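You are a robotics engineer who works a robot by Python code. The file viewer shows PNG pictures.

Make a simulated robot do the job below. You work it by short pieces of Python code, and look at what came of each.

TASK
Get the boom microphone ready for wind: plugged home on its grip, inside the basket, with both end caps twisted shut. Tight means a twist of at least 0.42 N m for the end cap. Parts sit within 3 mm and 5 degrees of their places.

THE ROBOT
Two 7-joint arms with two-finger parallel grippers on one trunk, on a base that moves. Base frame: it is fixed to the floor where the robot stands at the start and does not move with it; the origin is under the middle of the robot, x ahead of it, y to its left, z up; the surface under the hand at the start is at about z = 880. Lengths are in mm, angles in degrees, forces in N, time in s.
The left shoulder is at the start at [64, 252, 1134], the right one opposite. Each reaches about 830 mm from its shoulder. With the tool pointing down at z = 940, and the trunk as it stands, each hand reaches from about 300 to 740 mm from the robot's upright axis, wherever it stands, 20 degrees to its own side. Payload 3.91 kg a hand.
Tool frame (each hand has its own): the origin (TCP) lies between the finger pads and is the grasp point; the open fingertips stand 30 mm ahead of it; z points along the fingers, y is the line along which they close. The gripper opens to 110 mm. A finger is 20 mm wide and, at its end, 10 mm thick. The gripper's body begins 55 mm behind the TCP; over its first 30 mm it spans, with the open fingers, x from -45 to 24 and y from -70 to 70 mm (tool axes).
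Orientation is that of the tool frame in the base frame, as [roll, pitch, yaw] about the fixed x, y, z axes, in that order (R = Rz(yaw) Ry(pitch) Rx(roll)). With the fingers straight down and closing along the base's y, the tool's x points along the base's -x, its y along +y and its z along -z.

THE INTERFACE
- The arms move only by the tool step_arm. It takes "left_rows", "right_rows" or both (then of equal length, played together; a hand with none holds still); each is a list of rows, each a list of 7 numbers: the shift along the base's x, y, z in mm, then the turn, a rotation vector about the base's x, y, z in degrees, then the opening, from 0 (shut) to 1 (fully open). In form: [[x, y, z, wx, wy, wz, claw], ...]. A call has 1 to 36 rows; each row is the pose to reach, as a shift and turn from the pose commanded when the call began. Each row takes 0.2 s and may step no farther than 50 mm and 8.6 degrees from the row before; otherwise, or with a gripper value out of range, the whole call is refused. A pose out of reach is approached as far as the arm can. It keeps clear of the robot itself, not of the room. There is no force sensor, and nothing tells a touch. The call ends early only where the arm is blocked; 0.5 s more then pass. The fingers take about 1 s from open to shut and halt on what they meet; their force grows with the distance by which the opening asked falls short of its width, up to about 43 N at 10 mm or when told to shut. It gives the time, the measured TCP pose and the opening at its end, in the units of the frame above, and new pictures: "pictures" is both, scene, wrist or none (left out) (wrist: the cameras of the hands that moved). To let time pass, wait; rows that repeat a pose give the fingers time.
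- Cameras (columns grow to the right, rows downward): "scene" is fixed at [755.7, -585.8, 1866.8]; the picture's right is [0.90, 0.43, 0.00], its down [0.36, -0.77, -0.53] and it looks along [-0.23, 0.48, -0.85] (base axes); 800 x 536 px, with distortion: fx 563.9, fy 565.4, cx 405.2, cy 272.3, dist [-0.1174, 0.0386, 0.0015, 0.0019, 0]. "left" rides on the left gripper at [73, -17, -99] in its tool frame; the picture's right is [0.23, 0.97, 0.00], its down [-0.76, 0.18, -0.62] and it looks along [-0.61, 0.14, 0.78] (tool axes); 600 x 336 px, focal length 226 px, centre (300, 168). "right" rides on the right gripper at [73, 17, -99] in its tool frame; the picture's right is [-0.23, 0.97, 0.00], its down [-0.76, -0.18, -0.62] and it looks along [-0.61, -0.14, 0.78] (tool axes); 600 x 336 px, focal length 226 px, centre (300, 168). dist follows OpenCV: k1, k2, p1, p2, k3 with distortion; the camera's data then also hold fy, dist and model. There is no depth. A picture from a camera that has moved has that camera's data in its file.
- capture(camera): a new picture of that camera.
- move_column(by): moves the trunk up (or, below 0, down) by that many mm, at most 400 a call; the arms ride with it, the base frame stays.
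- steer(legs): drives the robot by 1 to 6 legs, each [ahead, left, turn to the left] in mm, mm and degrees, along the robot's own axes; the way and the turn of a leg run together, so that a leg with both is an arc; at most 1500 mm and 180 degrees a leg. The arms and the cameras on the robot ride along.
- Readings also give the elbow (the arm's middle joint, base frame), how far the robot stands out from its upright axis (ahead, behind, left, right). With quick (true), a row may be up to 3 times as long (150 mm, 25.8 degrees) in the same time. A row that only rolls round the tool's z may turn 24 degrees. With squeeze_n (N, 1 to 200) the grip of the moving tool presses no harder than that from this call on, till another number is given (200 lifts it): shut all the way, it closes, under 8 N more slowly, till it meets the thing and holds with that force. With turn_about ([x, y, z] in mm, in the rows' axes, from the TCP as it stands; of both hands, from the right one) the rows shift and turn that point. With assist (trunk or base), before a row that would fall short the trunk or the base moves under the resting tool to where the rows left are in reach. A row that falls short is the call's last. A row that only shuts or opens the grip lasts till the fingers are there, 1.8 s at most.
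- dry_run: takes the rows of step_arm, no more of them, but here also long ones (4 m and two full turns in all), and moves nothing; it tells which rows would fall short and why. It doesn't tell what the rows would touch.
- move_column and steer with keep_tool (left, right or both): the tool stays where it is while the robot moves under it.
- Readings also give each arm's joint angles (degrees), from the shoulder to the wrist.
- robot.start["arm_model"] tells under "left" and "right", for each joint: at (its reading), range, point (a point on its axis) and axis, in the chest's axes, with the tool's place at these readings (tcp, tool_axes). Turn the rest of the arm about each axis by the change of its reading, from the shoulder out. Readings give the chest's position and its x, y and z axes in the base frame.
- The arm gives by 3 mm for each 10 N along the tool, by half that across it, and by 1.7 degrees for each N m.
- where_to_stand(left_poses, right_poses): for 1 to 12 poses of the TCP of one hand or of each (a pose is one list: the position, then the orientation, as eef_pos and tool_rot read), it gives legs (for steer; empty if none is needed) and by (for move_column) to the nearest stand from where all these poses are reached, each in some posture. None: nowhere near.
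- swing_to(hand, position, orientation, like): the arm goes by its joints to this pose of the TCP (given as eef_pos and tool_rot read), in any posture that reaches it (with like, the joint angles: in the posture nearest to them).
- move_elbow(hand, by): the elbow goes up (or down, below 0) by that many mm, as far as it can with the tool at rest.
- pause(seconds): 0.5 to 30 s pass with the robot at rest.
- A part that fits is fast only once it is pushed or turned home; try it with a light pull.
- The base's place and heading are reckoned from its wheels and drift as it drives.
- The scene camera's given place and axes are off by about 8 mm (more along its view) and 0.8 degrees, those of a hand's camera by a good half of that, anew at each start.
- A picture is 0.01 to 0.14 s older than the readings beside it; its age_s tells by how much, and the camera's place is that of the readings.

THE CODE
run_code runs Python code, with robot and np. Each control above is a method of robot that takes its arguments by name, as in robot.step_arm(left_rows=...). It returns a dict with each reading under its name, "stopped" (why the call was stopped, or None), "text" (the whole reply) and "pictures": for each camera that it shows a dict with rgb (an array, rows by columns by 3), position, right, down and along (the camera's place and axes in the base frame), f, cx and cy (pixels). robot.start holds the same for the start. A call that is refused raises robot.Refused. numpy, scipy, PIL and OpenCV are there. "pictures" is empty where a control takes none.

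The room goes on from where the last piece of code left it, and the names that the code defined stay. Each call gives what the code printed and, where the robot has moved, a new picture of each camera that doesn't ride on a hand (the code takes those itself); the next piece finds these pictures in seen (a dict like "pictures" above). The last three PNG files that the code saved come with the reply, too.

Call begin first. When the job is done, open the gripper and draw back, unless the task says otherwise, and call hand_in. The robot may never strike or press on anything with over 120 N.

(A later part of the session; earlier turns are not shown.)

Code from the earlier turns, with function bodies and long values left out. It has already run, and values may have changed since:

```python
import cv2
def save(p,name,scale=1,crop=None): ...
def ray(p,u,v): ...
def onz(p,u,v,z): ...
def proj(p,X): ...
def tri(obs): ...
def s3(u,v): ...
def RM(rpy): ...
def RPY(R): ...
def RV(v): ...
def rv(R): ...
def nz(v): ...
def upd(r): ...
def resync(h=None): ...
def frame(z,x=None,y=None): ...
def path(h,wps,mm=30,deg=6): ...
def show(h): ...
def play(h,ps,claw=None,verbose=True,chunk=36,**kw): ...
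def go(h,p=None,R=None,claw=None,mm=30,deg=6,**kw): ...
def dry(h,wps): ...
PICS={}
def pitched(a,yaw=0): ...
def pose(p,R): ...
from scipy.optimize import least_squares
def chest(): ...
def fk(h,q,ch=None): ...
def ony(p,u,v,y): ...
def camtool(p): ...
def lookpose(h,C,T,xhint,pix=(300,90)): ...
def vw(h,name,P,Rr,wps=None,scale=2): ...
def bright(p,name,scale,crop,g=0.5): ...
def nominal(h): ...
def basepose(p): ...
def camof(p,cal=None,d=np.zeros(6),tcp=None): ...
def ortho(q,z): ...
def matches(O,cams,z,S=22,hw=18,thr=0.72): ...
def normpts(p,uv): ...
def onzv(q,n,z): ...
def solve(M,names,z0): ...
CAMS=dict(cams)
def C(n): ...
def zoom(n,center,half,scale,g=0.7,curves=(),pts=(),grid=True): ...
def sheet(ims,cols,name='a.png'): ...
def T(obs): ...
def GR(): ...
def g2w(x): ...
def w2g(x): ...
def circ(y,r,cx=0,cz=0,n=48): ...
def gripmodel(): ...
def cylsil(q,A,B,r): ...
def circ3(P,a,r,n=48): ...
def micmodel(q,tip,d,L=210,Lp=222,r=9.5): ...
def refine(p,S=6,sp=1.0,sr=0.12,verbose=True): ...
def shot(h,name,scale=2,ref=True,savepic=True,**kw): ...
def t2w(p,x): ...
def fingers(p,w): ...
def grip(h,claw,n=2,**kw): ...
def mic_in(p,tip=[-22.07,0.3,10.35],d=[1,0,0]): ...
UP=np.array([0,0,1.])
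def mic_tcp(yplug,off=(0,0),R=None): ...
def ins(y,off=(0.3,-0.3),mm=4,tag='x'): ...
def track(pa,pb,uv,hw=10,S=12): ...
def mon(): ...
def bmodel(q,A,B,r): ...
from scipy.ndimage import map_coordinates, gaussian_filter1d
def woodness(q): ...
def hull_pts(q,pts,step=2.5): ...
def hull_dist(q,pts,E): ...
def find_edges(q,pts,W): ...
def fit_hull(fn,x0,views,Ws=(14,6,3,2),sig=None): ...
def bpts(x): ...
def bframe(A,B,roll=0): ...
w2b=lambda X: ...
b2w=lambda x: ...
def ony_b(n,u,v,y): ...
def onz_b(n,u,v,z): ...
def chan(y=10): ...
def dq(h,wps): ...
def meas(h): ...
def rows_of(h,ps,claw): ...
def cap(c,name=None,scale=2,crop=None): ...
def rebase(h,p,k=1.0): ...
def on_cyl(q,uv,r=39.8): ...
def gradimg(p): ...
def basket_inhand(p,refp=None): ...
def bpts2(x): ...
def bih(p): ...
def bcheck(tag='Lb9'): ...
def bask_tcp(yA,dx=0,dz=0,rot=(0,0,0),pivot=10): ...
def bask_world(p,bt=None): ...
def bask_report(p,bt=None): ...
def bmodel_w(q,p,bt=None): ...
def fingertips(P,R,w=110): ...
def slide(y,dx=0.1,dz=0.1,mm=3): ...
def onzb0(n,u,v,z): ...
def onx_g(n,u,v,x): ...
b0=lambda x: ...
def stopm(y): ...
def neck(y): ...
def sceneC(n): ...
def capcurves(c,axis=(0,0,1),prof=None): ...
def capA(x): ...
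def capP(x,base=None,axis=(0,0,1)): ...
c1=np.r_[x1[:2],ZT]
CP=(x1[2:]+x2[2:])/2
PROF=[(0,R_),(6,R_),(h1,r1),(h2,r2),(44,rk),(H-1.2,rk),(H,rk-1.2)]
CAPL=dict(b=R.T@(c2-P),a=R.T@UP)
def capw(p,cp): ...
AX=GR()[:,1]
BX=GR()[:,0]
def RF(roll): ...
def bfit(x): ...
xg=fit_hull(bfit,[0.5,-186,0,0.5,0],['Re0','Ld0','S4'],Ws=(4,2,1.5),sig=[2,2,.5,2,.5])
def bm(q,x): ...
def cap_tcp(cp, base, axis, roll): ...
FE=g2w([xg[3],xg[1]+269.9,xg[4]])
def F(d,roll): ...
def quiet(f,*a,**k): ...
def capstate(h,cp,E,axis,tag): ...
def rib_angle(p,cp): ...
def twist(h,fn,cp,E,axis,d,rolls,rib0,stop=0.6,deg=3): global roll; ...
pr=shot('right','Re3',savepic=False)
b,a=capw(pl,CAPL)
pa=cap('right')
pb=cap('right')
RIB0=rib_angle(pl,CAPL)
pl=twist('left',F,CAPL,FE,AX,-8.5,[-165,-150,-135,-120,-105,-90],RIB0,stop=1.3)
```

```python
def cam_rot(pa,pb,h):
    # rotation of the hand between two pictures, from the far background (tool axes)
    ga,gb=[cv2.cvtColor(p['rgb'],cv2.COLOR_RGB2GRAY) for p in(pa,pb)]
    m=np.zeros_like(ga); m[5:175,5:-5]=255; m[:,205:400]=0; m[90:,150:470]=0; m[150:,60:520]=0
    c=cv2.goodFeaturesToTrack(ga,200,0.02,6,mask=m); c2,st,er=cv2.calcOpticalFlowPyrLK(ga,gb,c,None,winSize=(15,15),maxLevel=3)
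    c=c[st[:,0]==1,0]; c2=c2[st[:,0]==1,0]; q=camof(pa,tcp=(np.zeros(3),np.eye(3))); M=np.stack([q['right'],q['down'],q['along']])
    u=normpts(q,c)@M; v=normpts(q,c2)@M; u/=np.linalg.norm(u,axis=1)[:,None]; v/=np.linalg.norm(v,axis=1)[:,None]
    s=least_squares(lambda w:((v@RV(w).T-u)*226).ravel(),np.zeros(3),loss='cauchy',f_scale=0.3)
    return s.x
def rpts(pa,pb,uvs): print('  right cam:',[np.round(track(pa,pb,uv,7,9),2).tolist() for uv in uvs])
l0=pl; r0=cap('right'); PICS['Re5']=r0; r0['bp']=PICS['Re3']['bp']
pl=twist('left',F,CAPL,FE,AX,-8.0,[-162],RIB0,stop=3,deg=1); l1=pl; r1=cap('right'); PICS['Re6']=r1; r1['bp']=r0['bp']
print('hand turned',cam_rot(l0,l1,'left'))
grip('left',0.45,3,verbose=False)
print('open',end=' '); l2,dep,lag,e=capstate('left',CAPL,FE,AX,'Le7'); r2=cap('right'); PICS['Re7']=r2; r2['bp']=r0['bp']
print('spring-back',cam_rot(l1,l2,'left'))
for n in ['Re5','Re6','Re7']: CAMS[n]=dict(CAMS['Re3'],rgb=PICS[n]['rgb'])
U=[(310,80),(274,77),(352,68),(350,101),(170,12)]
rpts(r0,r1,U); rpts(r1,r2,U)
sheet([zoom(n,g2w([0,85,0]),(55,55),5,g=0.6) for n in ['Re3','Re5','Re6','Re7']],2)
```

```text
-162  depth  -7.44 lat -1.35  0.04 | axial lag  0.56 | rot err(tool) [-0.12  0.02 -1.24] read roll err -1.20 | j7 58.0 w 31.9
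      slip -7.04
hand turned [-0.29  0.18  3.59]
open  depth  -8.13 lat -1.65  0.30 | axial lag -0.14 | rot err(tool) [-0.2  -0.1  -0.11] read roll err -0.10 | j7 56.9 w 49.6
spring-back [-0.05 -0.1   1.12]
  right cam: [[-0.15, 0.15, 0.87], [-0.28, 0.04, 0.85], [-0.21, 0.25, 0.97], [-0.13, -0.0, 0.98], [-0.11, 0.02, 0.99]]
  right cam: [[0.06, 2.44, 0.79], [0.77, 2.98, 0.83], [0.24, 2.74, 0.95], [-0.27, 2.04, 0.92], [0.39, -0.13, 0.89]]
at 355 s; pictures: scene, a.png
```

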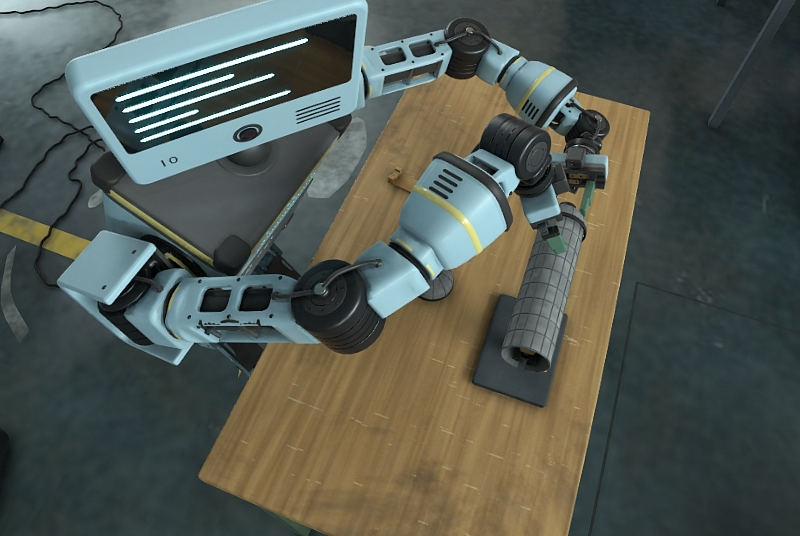

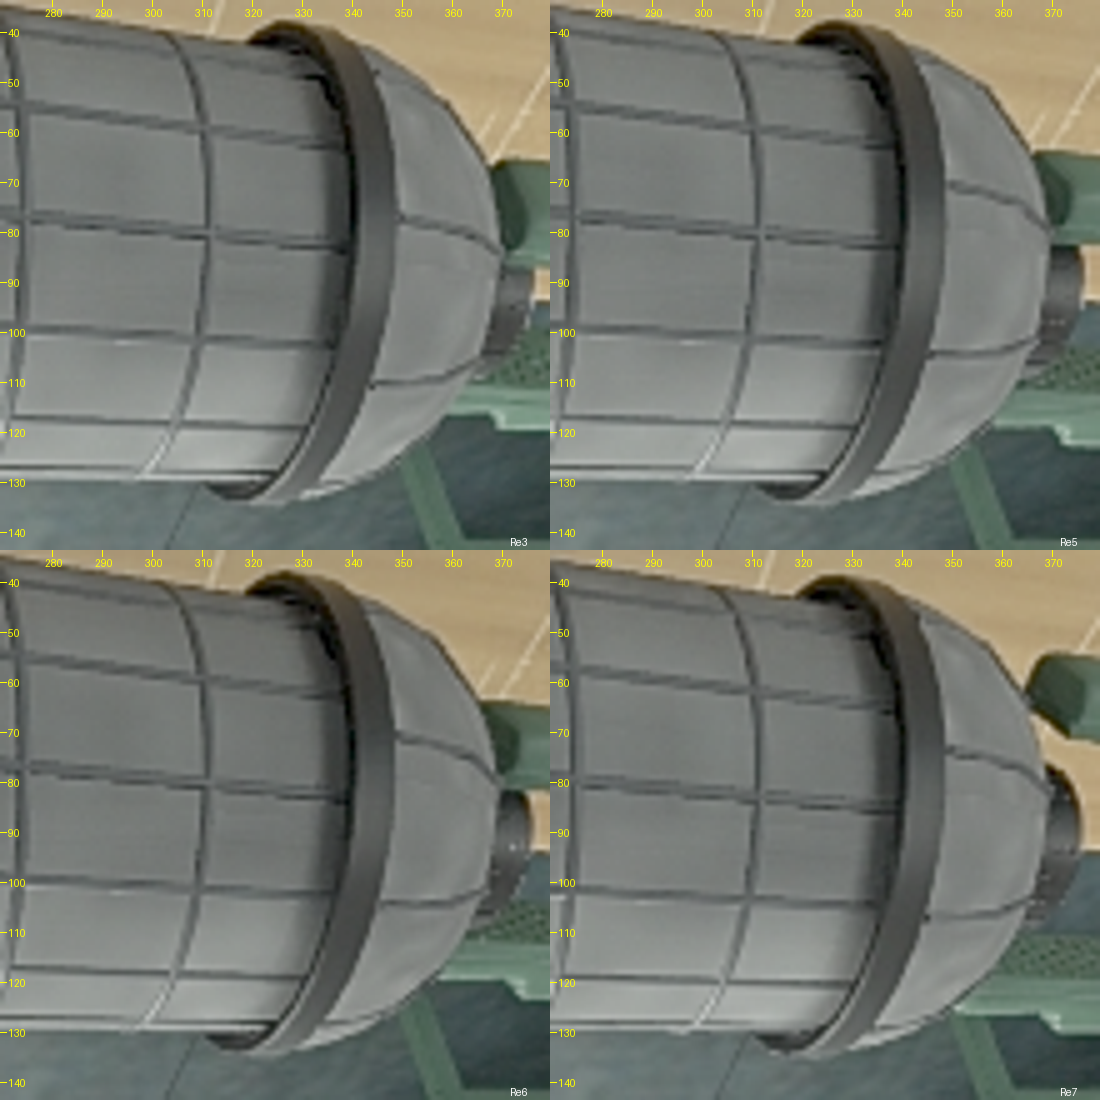

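```python
def ring_phase(q,o,axis,rs,n,th):
    # phase of n ribs round the axis, angles th (deg) from the top toward +x
    g=np.log(q['rgb'].astype(float).mean(2)+5); acc=0
    for h,r in rs:
        X=o+axis*h+np.outer(r*np.sin(np.radians(th)),BX)+np.outer(r*np.cos(np.radians(th)),UP)
        uv=proj(q,X); v=map_coordinates(g,[uv[:,1],uv[:,0]],order=1); acc=acc+gaussian_filter1d(abs(gaussian_filter1d(v,2,order=1)),6)
    acc=acc-acc.mean(); return np.degrees(np.angle((acc*np.exp(1j*np.radians(th*n))*np.hanning(len(th))).sum()))/n
TH=np.arange(-95,15,0.25)
def rel_front(p):
    q=dict(CAMS['Re3'],rgb=p['rgb'])
    c=ring_phase(q,FE-7*AX,AX,[(11,42.3),(14,41.9),(17,41.5),(20,41.1)],10,TH); b=ring_phase(q,FE,AX,[(-16,39.8),(-20,39.8),(-24,39.8),(-36,39.8)],360/23.5,TH)
    return np.round([c,b,c-b],2)
for n in ['Re2','Re3','Re5','Re6','Re7']: print(n,rel_front(PICS[n]))
go('left',*cap_tcp(CAPL,FE-7*AX+BX*0.8,AX,-162),verbose=False)
def F(d,roll): return cap_tcp(CAPL,FE+AX*d+BX*0.5,AX,roll)
grip('left',0.0,3,verbose=False)
pl,dep,lag,e=capstate('left',CAPL,FE,AX,'Le8'); RIB0=rib_angle(pl,CAPL); l0=pl; print(rel_front(cap('right')))
for r in [-160.5,-159,-157.5,-156,-154.5,-153]:
    pl=twist('left',F,CAPL,FE,AX,-7.5,[r],RIB0,stop=3,deg=1); print('      cap,basket,rel',rel_front(cap('right')),'hand lag',round(r+162-cam_rot(l0,pl,'left')[2],2))
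```

```text
Re2 [ 1.25 -0.49  1.74]
Re3 [15.62 -3.72 19.34]
Re5 [ 8.3  -4.07 12.37]
Re6 [ 8.29 -3.58 11.87]
Re7 [11.58 -0.97 12.55]
 depth  -7.78 lat  0.40  0.60 | axial lag -0.78 | rot err(tool) [-0.23 -0.08 -0.07] read roll err -0.10 | j7 56.9 w 32.7
[11.54 -0.95 12.49]
-160.5  depth  -8.09 lat -0.73  0.45 | axial lag -0.60 | rot err(tool) [ 0.   -0.16 -0.31] read roll err -0.30 | j7 55.8 w 32.7
      slip -0.23
      cap,basket,rel [ 9.98 -2.19 12.17] hand lag 0.26
-159  depth  -7.82 lat -1.41  0.43 | axial lag -0.32 | rot err(tool) [-0.02 -0.34 -0.8 ] read roll err -0.80 | j7 54.9 w 32.7
      slip -0.27
      cap,basket,rel [ 8.53 -3.37 11.9 ] hand lag 0.73
-157.5  depth  -8.12 lat -1.77  0.22 | axial lag -0.62 | rot err(tool) [-0.  -0.4 -1.1] read roll err -1.10 | j7 53.7 w 32.7
      slip -1.36
      cap,basket,rel [ 8.28 -3.77 12.05] hand lag 1.01
-156  depth  -8.04 lat -1.99  0.62 | axial lag -0.54 | rot err(tool) [ 0.15 -0.27 -1.04] read roll err -1.00 | j7 52.4 w 32.4
      slip -2.95
      cap,basket,rel [ 8.24 -3.69 11.93] hand lag 0.95
-154.5  depth  -8.56 lat -1.05  0.02 | axial lag -1.06 | rot err(tool) [ 0.26 -0.   -1.1 ] read roll err -1.10 | j7 51.3 w 32.4
      slip -4.55
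      cap,basket,rel [ 8.31 -3.59 11.9 ] hand lag 1.06
-153  depth  -8.49 lat -1.50 -0.14 | axial lag -0.99 | rot err(tool) [ 0.28 -0.01 -1.  ] read roll err -1.00 | j7 49.8 w 32.0
      slip -5.91
      cap,basket,rel [ 8.6  -3.38 11.98] hand lag 0.99
at 364 s; pictures: scene
```

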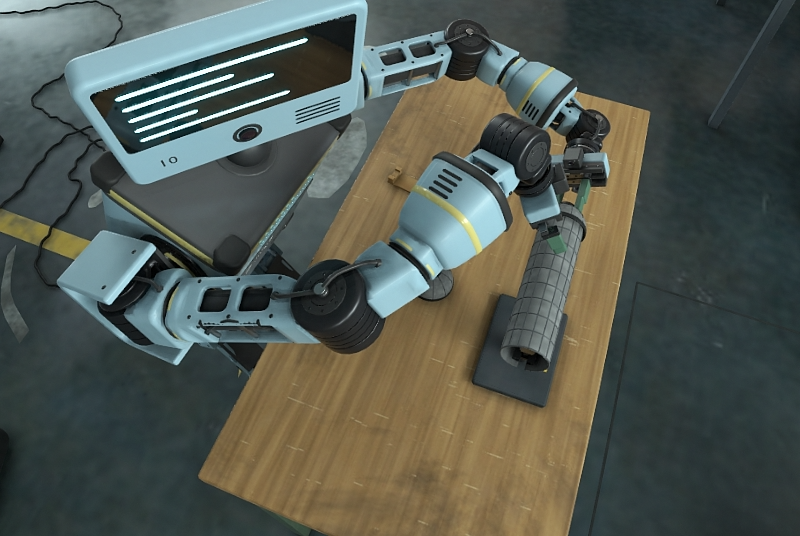

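```python
pl=twist('left',F,CAPL,FE,AX,-7.5,[-155.5],RIB0,stop=3,deg=1)
r0=cap('right'); print(rel_front(r0))
pl=twist('left',F,CAPL,FE,AX,-4.0,[-155.5],RIB0,stop=3,deg=1)
r1=cap('right'); rpts(r0,r1,[(310,83),(274,80),(352,72),(170,12)])
pl=twist('left',F,CAPL,FE,AX,-9.0,[-155.5],RIB0,stop=3,deg=1)
r2=cap('right'); rpts(r0,r2,[(310,83),(274,80),(352,72),(170,12)]); print(rel_front(r2))
```

```text
-155.5  depth  -7.53 lat -0.35 -0.27 | axial lag -0.03 | rot err(tool) [ 0.24  0.18 -0.39] read roll err -0.30 | j7 51.9 w 32.0
      slip -5.81
[12.06 -0.35 12.41]
-155.5  depth  -7.42 lat -0.35 -0.29 | axial lag -3.41 | rot err(tool) [ 0.24  0.15 -0.37] read roll err -0.30 | j7 51.8 w 32.0
      slip -6.01
  right cam: [[0.68, 0.04, 0.84], [0.81, 0.06, 0.86], [0.46, -0.08, 0.93], [0.19, -0.02, 0.96]]
-155.5  depth  -7.58 lat -0.51 -0.33 | axial lag  1.42 | rot err(tool) [ 0.2   0.13 -0.3 ] read roll err -0.30 | j7 51.7 w 31.9
      slip -5.91
  right cam: [[-0.16, -0.06, 0.88], [-0.26, -0.02, 0.83], [-0.23, 0.03, 0.96], [-0.32, 0.08, 0.97]]
[12.   -0.46 12.46]
at 369 s; pictures: scene
```

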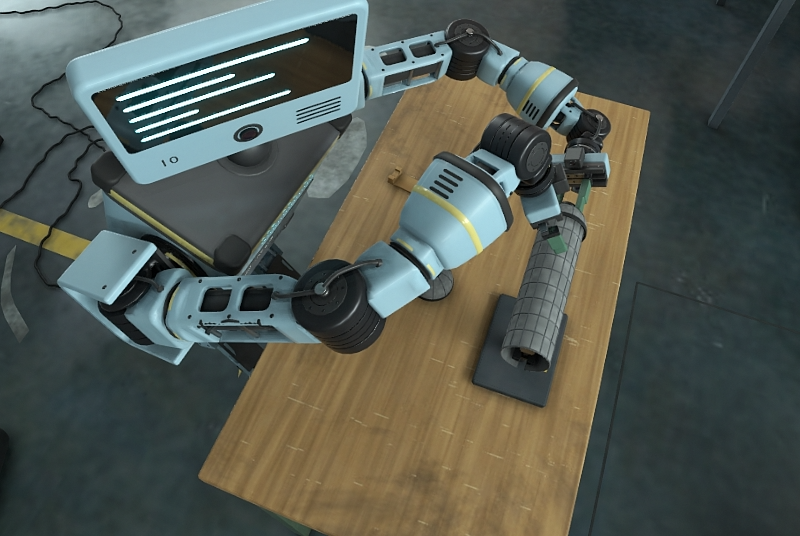

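```python
go('left',*F(-7.5,-155.5),verbose=False)
grip('left',0.6,3,verbose=False)
go('left',*F(40,-155.5),mm=12,verbose=False)
pr=shot('right','Rf0',savepic=False); print(rel_front(pr))
play('left',path('left',[F(60,-90),F(60,0),([680,220,1160],frame([0,-0.3,-1],x=[0,-1,0]))]),claw=1.0)
pr=shot('right','Rf1',savepic=False); rebase('right',pr,0.7)
zoom('Rf1',g2w([0,70,0]),(100,65),6,g=0.6,curves=bm(C('Rf1'),xg)[:2]+[(c,(255,0,255)) for c in capcurves(FE-7.5*AX,AX)]).save('a.png')
RC1=frame([0,0,-1],x=[-0.5,1,0])
wps=[([660,-60,1170],pitched(20,0)),(c1+[20,-20,200],frame([0,0,-1],x=[-1,0.2,0])),(c1+[0,0,120],RC1)]
t=dq('right',wps+[(c1+[0,0,76],RC1)]); print(t)
if 'every' in t:
    play('right',path('right',wps),claw=0.55)
    p=shot('right','Rf2',savepic=False)
    zoom('Rf2',[300,110],(120,90),4,curves=capcurves(c1)).save('b.png')
```

```text
refine n 43 d [-0.64  0.83  0.11  0.    0.03  0.11] sd [0.57 0.36 0.66]
  Rf0 true-cmd [-2.07  0.8   0.79] [ 0.07 -0.09 -0.07] read-cmd [-1.66  0.21  0.39]
[11.97 -0.41 12.38]
left pos [ 679.1  218.1 1160.6] rpy [-179.9  -16.7  -89.8] w 109.7 err [-0.9 -1.9  0.6] [-0.   -0.1   0.23] J [138.9  60.5 -86.2  83.8 -65.5 106.  -58.3] elb [ 417.   368.7 1210.9]
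 refine n 101 d [-0.65  0.85 -0.37  0.06 -0.    0.11] sd [0.51 0.33 0.61]
  Rf1 true-cmd [-2.08  0.72  0.3 ] [ 0.12 -0.11 -0.07] read-cmd [-1.66  0.11  0.39]
every row is in reach
right pos [559.8 -44.  998.4] rpy [179.9   0.1 116.4] w 60.4 err [ 0.76 -1.64 -1.24] [-0.04 -0.13 -0.16] J [126.2  -5.2 -92.   90.9 -80.2  87.  -21.3] elb [ 557.2 -352.  1202.2]
 refine n 121 d [-0.2   0.92  0.21  0.01  0.02  0.01] sd [0.16 0.11 0.12]
  Rf2 true-cmd [ 0.73 -0.24 -1.02] [ 0.06 -0.13  0.06] read-cmd [ 0.56 -1.94 -1.04]
at 386 s; pictures: scene, a.png, b.png
```

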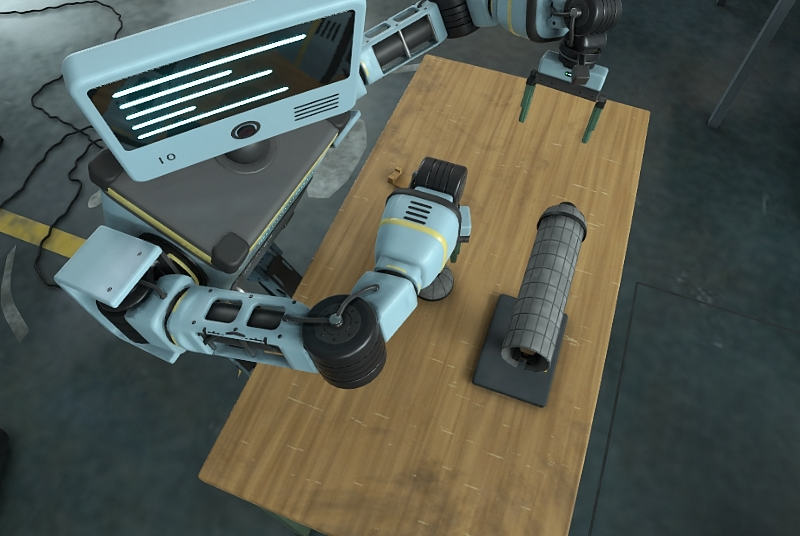

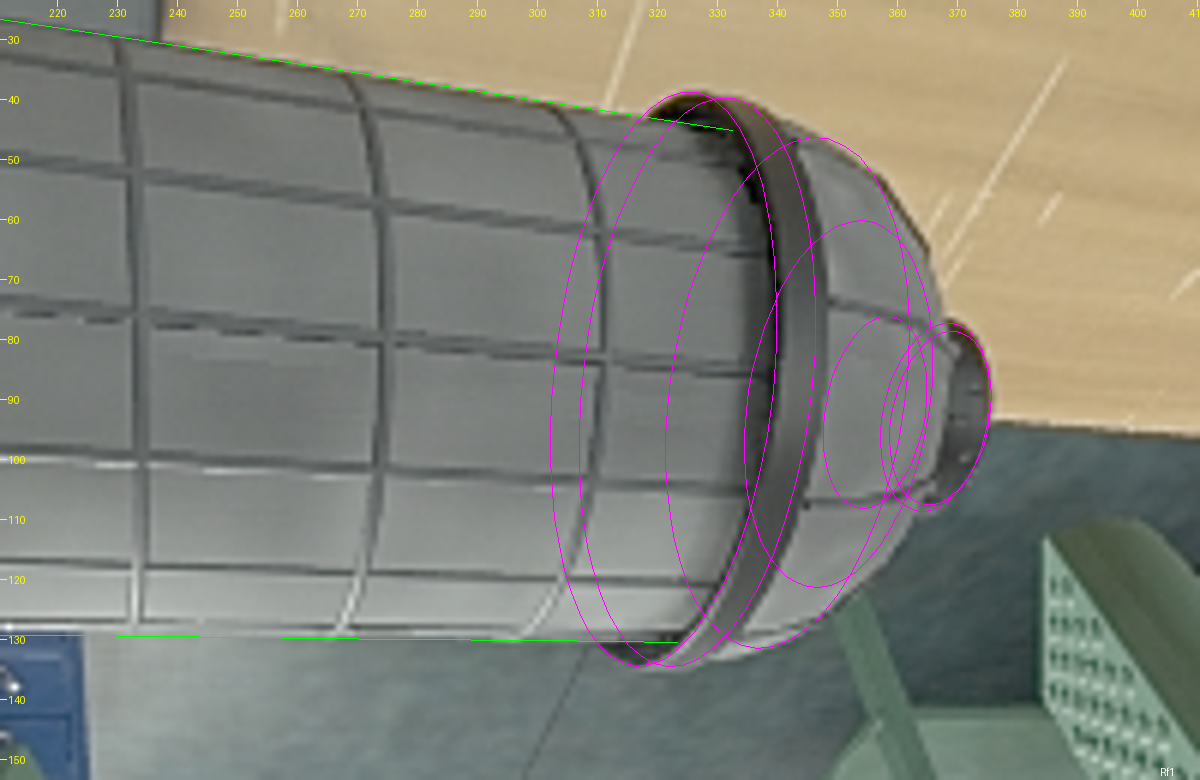

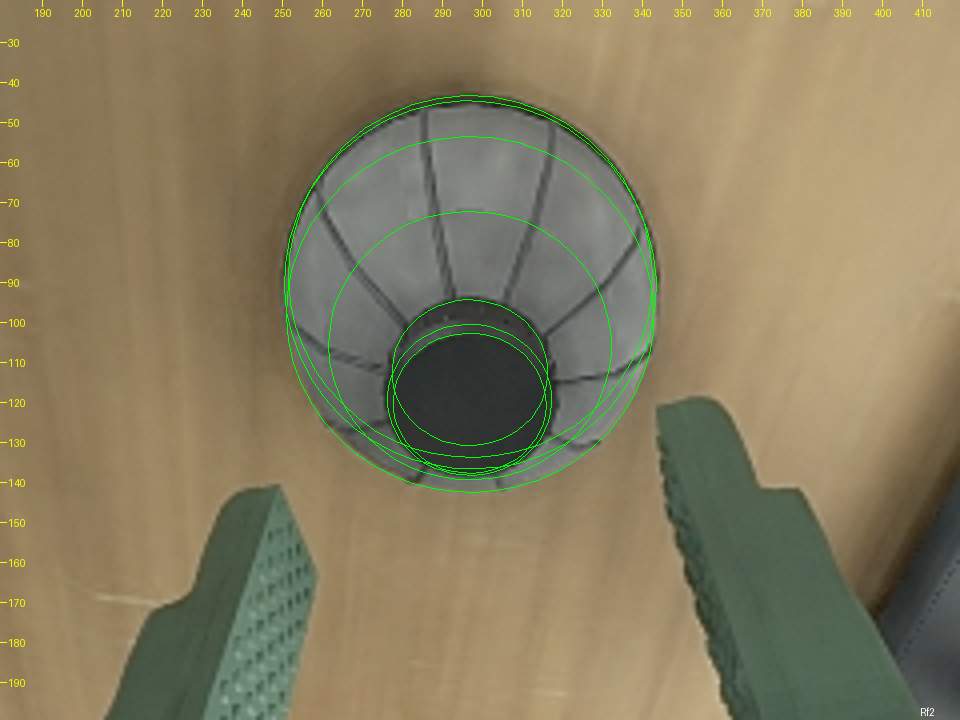

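```python
rebase('right',p,0.8)
go('right',c1+[0,0,77],RC1,mm=10,verbose=False)
p=shot('right','Rf3',savepic=False)
rebase('right',p,0.8); go('right',c1+[0,0,76],RC1,verbose=False)
p=shot('right','Rf3',savepic=False)
P,R=p['true']; print('cap base in tool',R.T@(c1-P),R.T@UP)
grip('right',0.0,3)
p=shot('right','Rf4',savepic=False)
P,R=p['true']; CAPR=dict(b=R.T@(c1-P),a=R.T@UP); print(CAPR)
go('right',c1+[0,0,82],mm=2)
p=shot('right','Rf5',savepic=False)
sheet([zoom(n,[295,110],(85,90),4,g=0.6,curves=capcurves(*capw(PICS[n],CAPR))) for n in ['Rf4','Rf5']],2)
```

```text
refine n 97 d [ 0.36  0.4   0.22 -0.03  0.    0.02] sd [0.12 0.11 0.12]
  Rf3 true-cmd [ 0.13  1.34 -0.35] [ 0.02 -0.19  0.08] read-cmd [-0.74  1.46 -0.94]
 refine n 97 d [ 0.04  1.01  0.4  -0.02 -0.11  0.02] sd [0.13 0.11 0.13]
  Rf3 true-cmd [0.32 1.42 0.83] [-0.17  0.24  0.08] read-cmd [-0.54  1.46 -0.04]
cap base in tool [-1.06 -0.54 76.84] [-0.   -0.01 -1.  ]
right pos [560.5 -41.7 954.8] rpy [-179.6   -0.4  116.6] w 32.1 err [ 1.46  0.66 -0.84] [0.18 0.54 0.04] J [122.2  -5.3 -95.3  91.2 -83.6  83.7 -21.3] elb [ 560.7 -349.5 1174.1]
 refine n 95 d [-0.72 -0.27  0.35  0.05 -0.02  0.09] sd [0.13 0.1  0.12]
  Rf4 true-cmd [0.85 0.27 0.24] [0.25 0.54 0.07] read-cmd [ 1.46  0.66 -0.84]
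{'b': array([-0.48, -0.39, 76.24]), 'a': array([ 0.01, -0.01, -1.  ])}
right pos [558.6 -43.  962.3] rpy [-179.6   -0.4  116.6] w 32.1 err [-0.44 -0.64  0.66] [0.18 0.54 0.04] J [122.7  -5.1 -94.8  91.4 -83.2  84.2 -21.2] elb [ 558.8 -352.6 1177. ]
 refine n 113 d [ 0.3   0.52 -0.69  0.11  0.03  0.04] sd [0.13 0.11 0.13]
  Rf5 true-cmd [ 0.09 -0.5   0.11] [0.31 0.55 0.01] read-cmd [-0.44 -0.74  0.56]
at 392 s; pictures: scene, a.png
```

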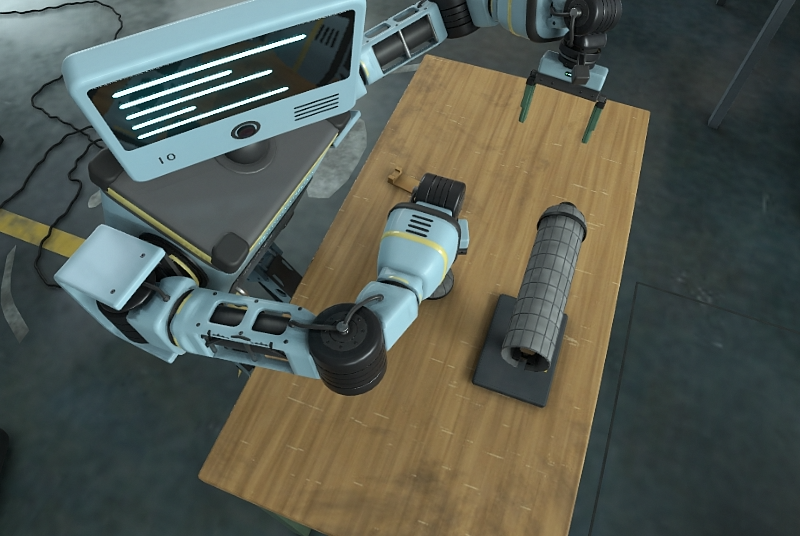

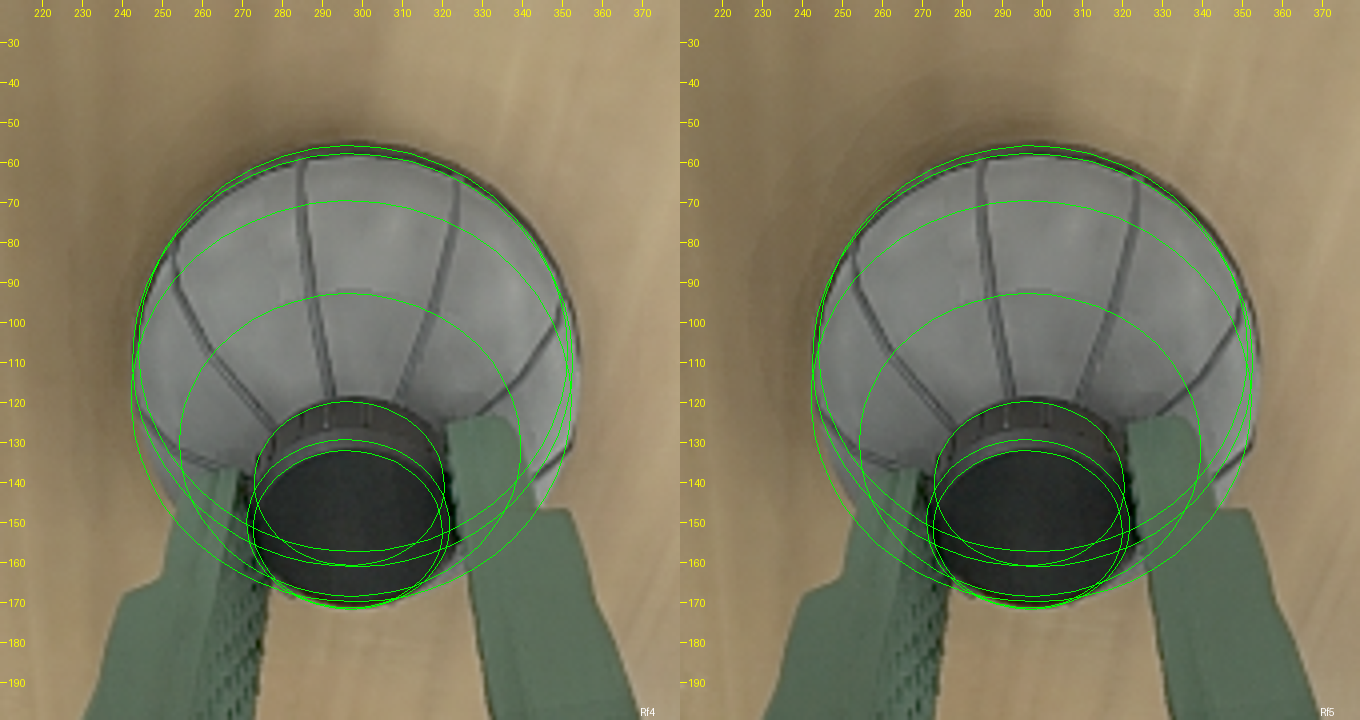

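```python
def fit_inhand(n,cp):
    p=PICS[n]
    def mk(x): return dict(b=cp['b']+[x[0],x[1],0],a=nz(cp['a']+[x[2],x[3],0]))
    x=fit_hull(lambda x:capP(CP,*capw(p,mk(x))),[0,0,0,0],[n],Ws=(3,2,1.5),sig=[1,1,0.004,0.004]); return mk(x)
print(fit_inhand('Ld4',CAPL),CAPL)
CAPR=fit_inhand('Rf5',CAPR); print(CAPR)
rebase('right',PICS['Rf5'],0.5)
RE=g2w([xg[0],xg[1]-0.2,xg[2]])
def Rr_(d,roll,dx=0,dz=0): return cap_tcp(CAPR,RE-AX*d+BX*dx+UP*dz,-AX,roll)
wps=[(c1+[0,-20,150],None),([600,-330,1080],frame([0,0,-1],x=[0,1,0])),([720,-370,1070],Rr_(40,0)[1]),Rr_(40,0),Rr_(12,0)]
t=dq('right',wps+[Rr_(-9,0),Rr_(-9,80)]); print(t)
if 'every' in t:
    play('right',path('right',wps[:-1],14,4))
    pr=shot('right','Rg0',savepic=False)
    b,a=capw(pr,CAPR); print(w2g(b),a@GR())
    zoom('Rg0',[295,100],(100,95),5,g=0.6,curves=bm(C('Rg0'),xg)+[(c,(255,0,255)) for c in capcurves(b,a)]).save('a.png')
```

```text
fit [-0.04  0.33 -0.    0.  ] {'Ld4': (123, 0.02, 0.26)}
{'b': array([-0.2 ,  0.91, 76.16]), 'a': array([-0.01, -0.  , -1.  ])} {'b': array([-0.16,  0.58, 76.16]), 'a': array([-0.  , -0.01, -1.  ])}
fit [ 0.39  1.04 -0.    0.  ] {'Rf5': (122, 0.0, 0.27)}
{'b': array([-0.1 ,  0.65, 76.24]), 'a': array([ 0.  , -0.01, -1.  ])}
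every row is in reach
right pos [ 793.7 -322.9 1054.9] rpy [-33.2 -89.6 -51.5] w 32.1 err [ 2.   -2.01 -0.86] [0.04 0.22 0.12] J [ 96.6  34.2 -63.9  56.1 -21.9  78.2 -87.3] elb [ 511.3 -576.9 1053.3]
 refine n 146 d [ 0.11  0.3   0.01  0.01 -0.02 -0.04] sd [0.29 0.26 0.24]
  Rg0 true-cmd [ 2.19 -1.07  0.51] [-0.03  0.18  0.09] read-cmd [ 1.6  -2.11 -0.56]
[   2.56 -227.19    0.52] [ 0. -1.  0.]
at 404 s; pictures: scene, a.png
```

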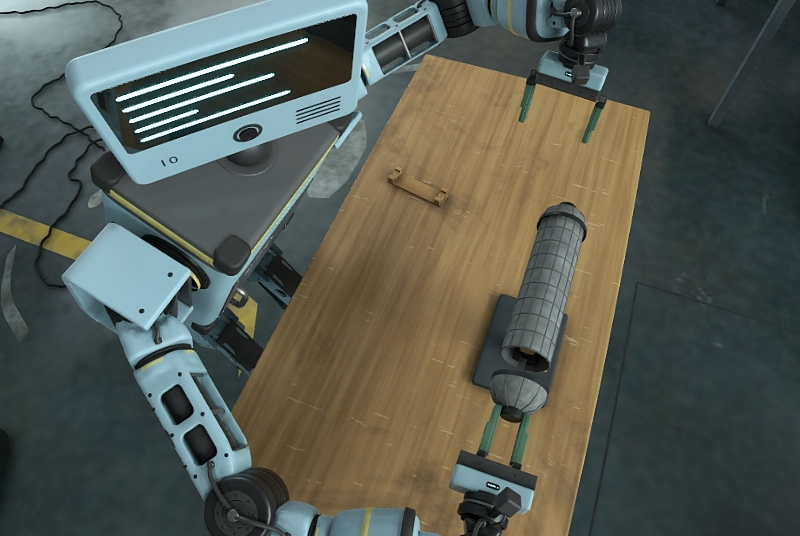

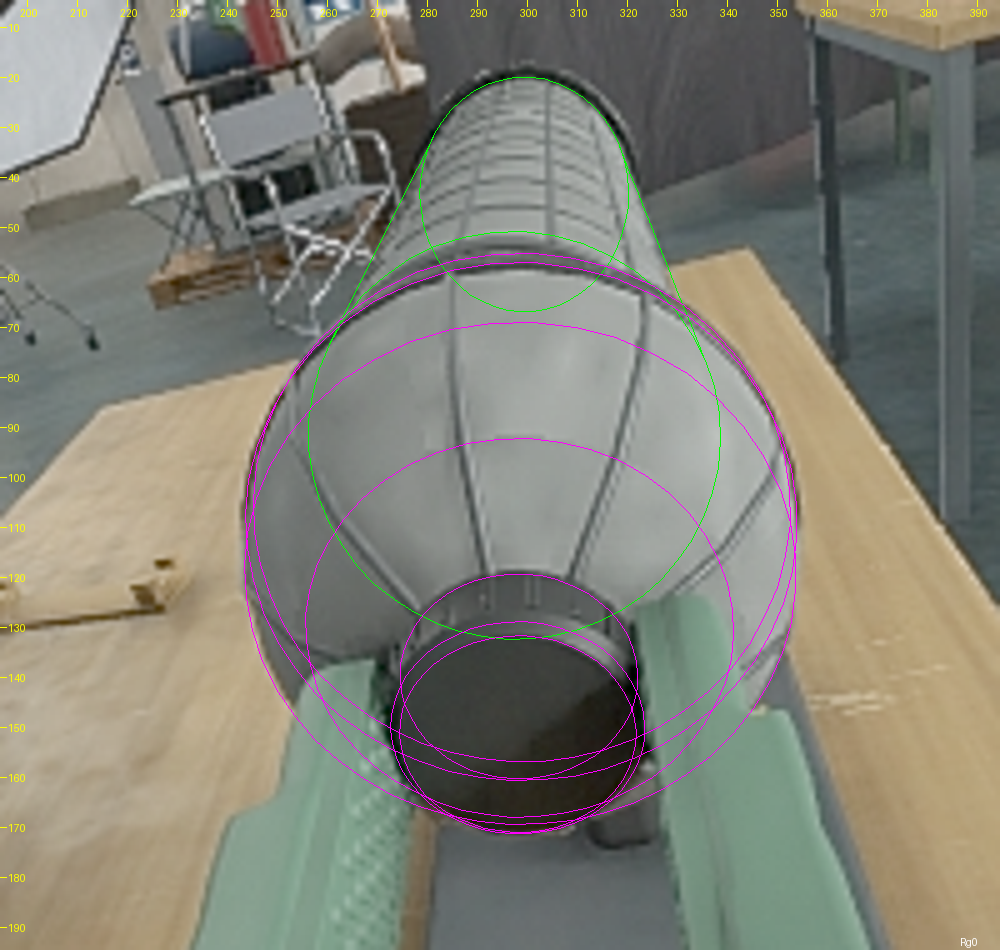

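```python
rebase('right',pr,0.9)
done=False
for Cc,xh in [([-125,-120,165],[-1,0.4,0]),([-130,-90,160],[-1,0.6,0]),([-150,-80,150],[-1,0.6,0])]:
    P,Rr=lookpose('left',g2w(Cc),g2w([0,-175,0]),xh,pix=(300,80)); ft=np.array([w2g(x) for x in fingertips(P,Rr)]); print(ft[[1,3,5,7]],np.hypot(ft[:,0],ft[:,2]).min())
    if np.hypot(ft[:,0],ft[:,2]).min()<62: continue
    if vw('left','Lg0',P,Rr,wps=[([640,50,1170],frame([0.2,-0.1,-1],x=[-1,-0.5,0])),([660,-80,1180],Rr)]) is not None: done=True; break
if done:
    CAMS['Lg0']=refine(PICS['Lg0'])
    pr=shot('right','Rg1',savepic=False); b,a=capw(pr,CAPR)
    zoom('Lg0',g2w([0,-180,0]),(140,75),5,g=0.6,curves=bm(C('Lg0'),xg)+[(c,(255,0,255)) for c in capcurves(b,a)]).save('a.png')
```

```text
[[  23.6  -108.73   75.93]
 [ -37.79 -223.29   78.95]
 [   7.24 -100.17   68.22]
 [ -54.14 -214.73   71.24]] 68.49947486118495
left pos [ 752.1 -177.7 1157. ] rpy [-178.7   22.8  157.1] w 109.7 err [-1.8  -0.62 -0.26] [ 0.07 -0.17 -0.05] J [ 135.2    9.6  -83.2   74.8  -89.4   86.9 -135.9] elb [ 550.   119.1 1252.2]
 cam in cmd [ 76.92 -18.35 -98.71]  tcp err now [-2.2  -0.32 -0.06]
 refine n 24 d [ 1.38 -0.34  0.66 -0.04 -0.1  -0.  ] sd [0.63 0.63 0.76]
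 refine n 140 d [ 0.25 -0.16 -0.38 -0.03  0.    0.03] sd [0.29 0.27 0.23]
  Rg1 true-cmd [0.56 0.09 0.06] [0.   0.07 0.08] read-cmd [ 0.23  0.05 -0.32]
at 411 s; pictures: scene, Lg0.png, a.png
```

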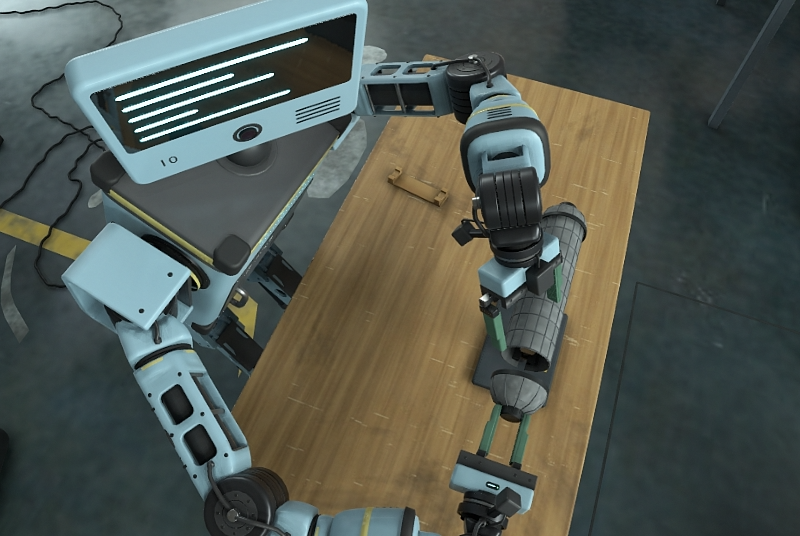

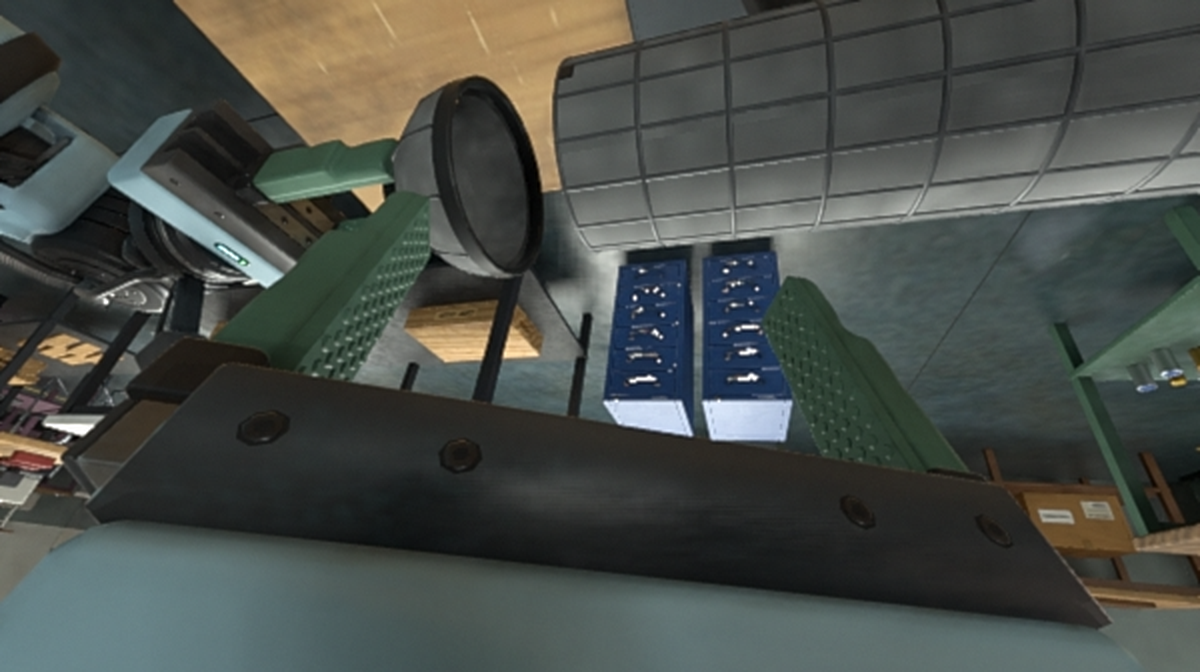

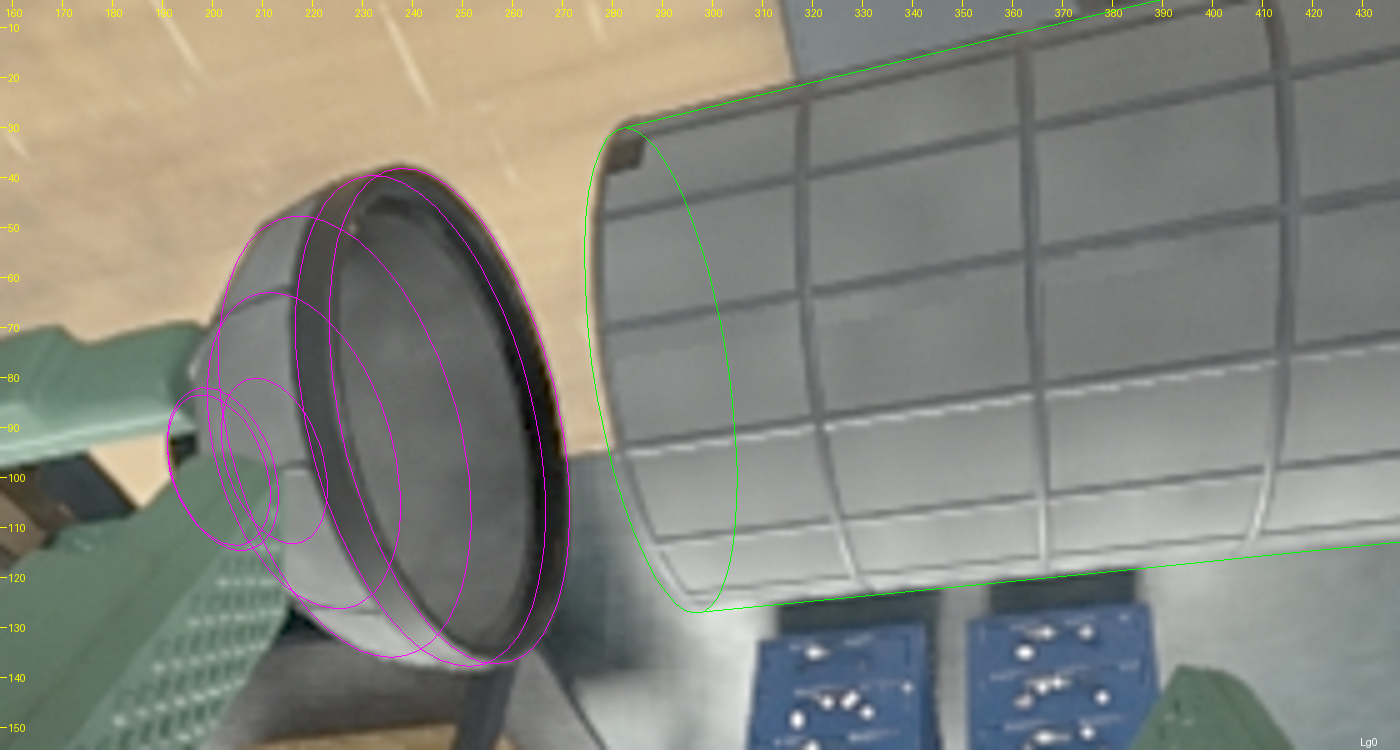

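```python
RE=g2w([0.5,-185.4,-1.1])
rebase('right',pr,0.7)
go('right',*Rr_(8,0),mm=8,verbose=False)
pr,dep,lag,e=capstate('right',CAPR,RE,-AX,'Rg2'); rebase('right',pr,0.8)
lref=cap('left')
def lmon():
    p=cap('left'); print('      basket',np.round(track(lref,p,(364,56),8,8),2),np.round(track(lref,p,(319,63),8,8),2),'bg',np.round(track(lref,p,(240,14),9,8),2)); return p
for d in [3,0,-2,-4,-6,-8,-9.5]:
    go('right',*Rr_(d,0),mm=2,verbose=False); print(d,end=' ')
    pr,dep,lag,e=capstate('right',CAPR,RE,-AX,'Rg3'); pl=lmon()
    if lag>2.0: break
PICS['Lg1']=pl; CAMS['Lg1']=dict(CAMS['Lg0'],rgb=pl['rgb']); b,a=capw(pr,CAPR)
sheet([zoom('Lg1',g2w([0,-185,0]),(70,65),6,g=0.6,curves=[(c,(255,0,255)) for c in capcurves(b,a,PROF[:1])]),zoom('Rg3',[295,100],(90,90),4,g=0.6,curves=[(c,(255,0,255)) for c in capcurves(b,a)])],2)
```

```text
depth   7.32 lat -0.55 -0.05 | axial lag -0.68 | rot err(tool) [0.17 0.02 0.22] read roll err 0.25 | j7 -86.4 w 32.1
3  depth   3.22 lat -1.10  0.83 | axial lag  0.22 | rot err(tool) [ 0.14  0.13 -0.23] read roll err -0.25 | j7 -86.6 w 32.1
      basket [-0.02  0.03  0.99] [0.01 0.03 0.99] bg [ 0.01 -0.04  0.99]
0  depth  -1.08 lat -0.91  0.74 | axial lag -1.08 | rot err(tool) [ 0.1   0.15 -0.26] read roll err -0.25 | j7 -86.6 w 32.1
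      basket [-0.01 -0.02  0.99] [0.01 0.04 0.99] bg [-0.01  0.01  0.99]
-2  depth  -3.13 lat -1.33  0.55 | axial lag -1.13 | rot err(tool) [ 0.09  0.18 -0.24] read roll err -0.30 | j7 -86.5 w 32.1
      basket [-0.02 -0.06  0.98] [-0.06 -0.09  0.98] bg [-0.01  0.    0.99]
-4  depth  -5.23 lat -0.96  0.53 | axial lag -1.24 | rot err(tool) [ 0.1   0.15 -0.26] read roll err -0.30 | j7 -86.5 w 32.1
      basket [-0.04 -0.14  0.96] [-0.07 -0.07  0.98] bg [-0.01 -0.01  0.99]
-6  depth  -6.58 lat -0.86  0.55 | axial lag -0.59 | rot err(tool) [-0.04  0.2  -0.26] read roll err -0.30 | j7 -86.4 w 32.1
      basket [-0.09 -0.84  0.95] [-0.3  -0.65  0.89] bg [-0.11  0.19  0.98]
-8  depth  -7.19 lat -0.89  0.47 | axial lag  0.81 | rot err(tool) [-0.16  0.15 -0.4 ] read roll err -0.41 | j7 -86.5 w 32.1
      basket [ 1.2  -0.93  0.94] [ 1.05 -0.86  0.97] bg [ 0.04 -0.06  0.99]
-9.5  depth  -8.07 lat -0.72  0.53 | axial lag  1.43 | rot err(tool) [-0.21  0.11 -0.41] read roll err -0.43 | j7 -86.4 w 32.1
      basket [ 2.96 -1.08  0.97] [ 2.44 -1.05  0.91] bg [ 0.11 -0.21  0.98]
at 421 s; pictures: scene, a.png
```

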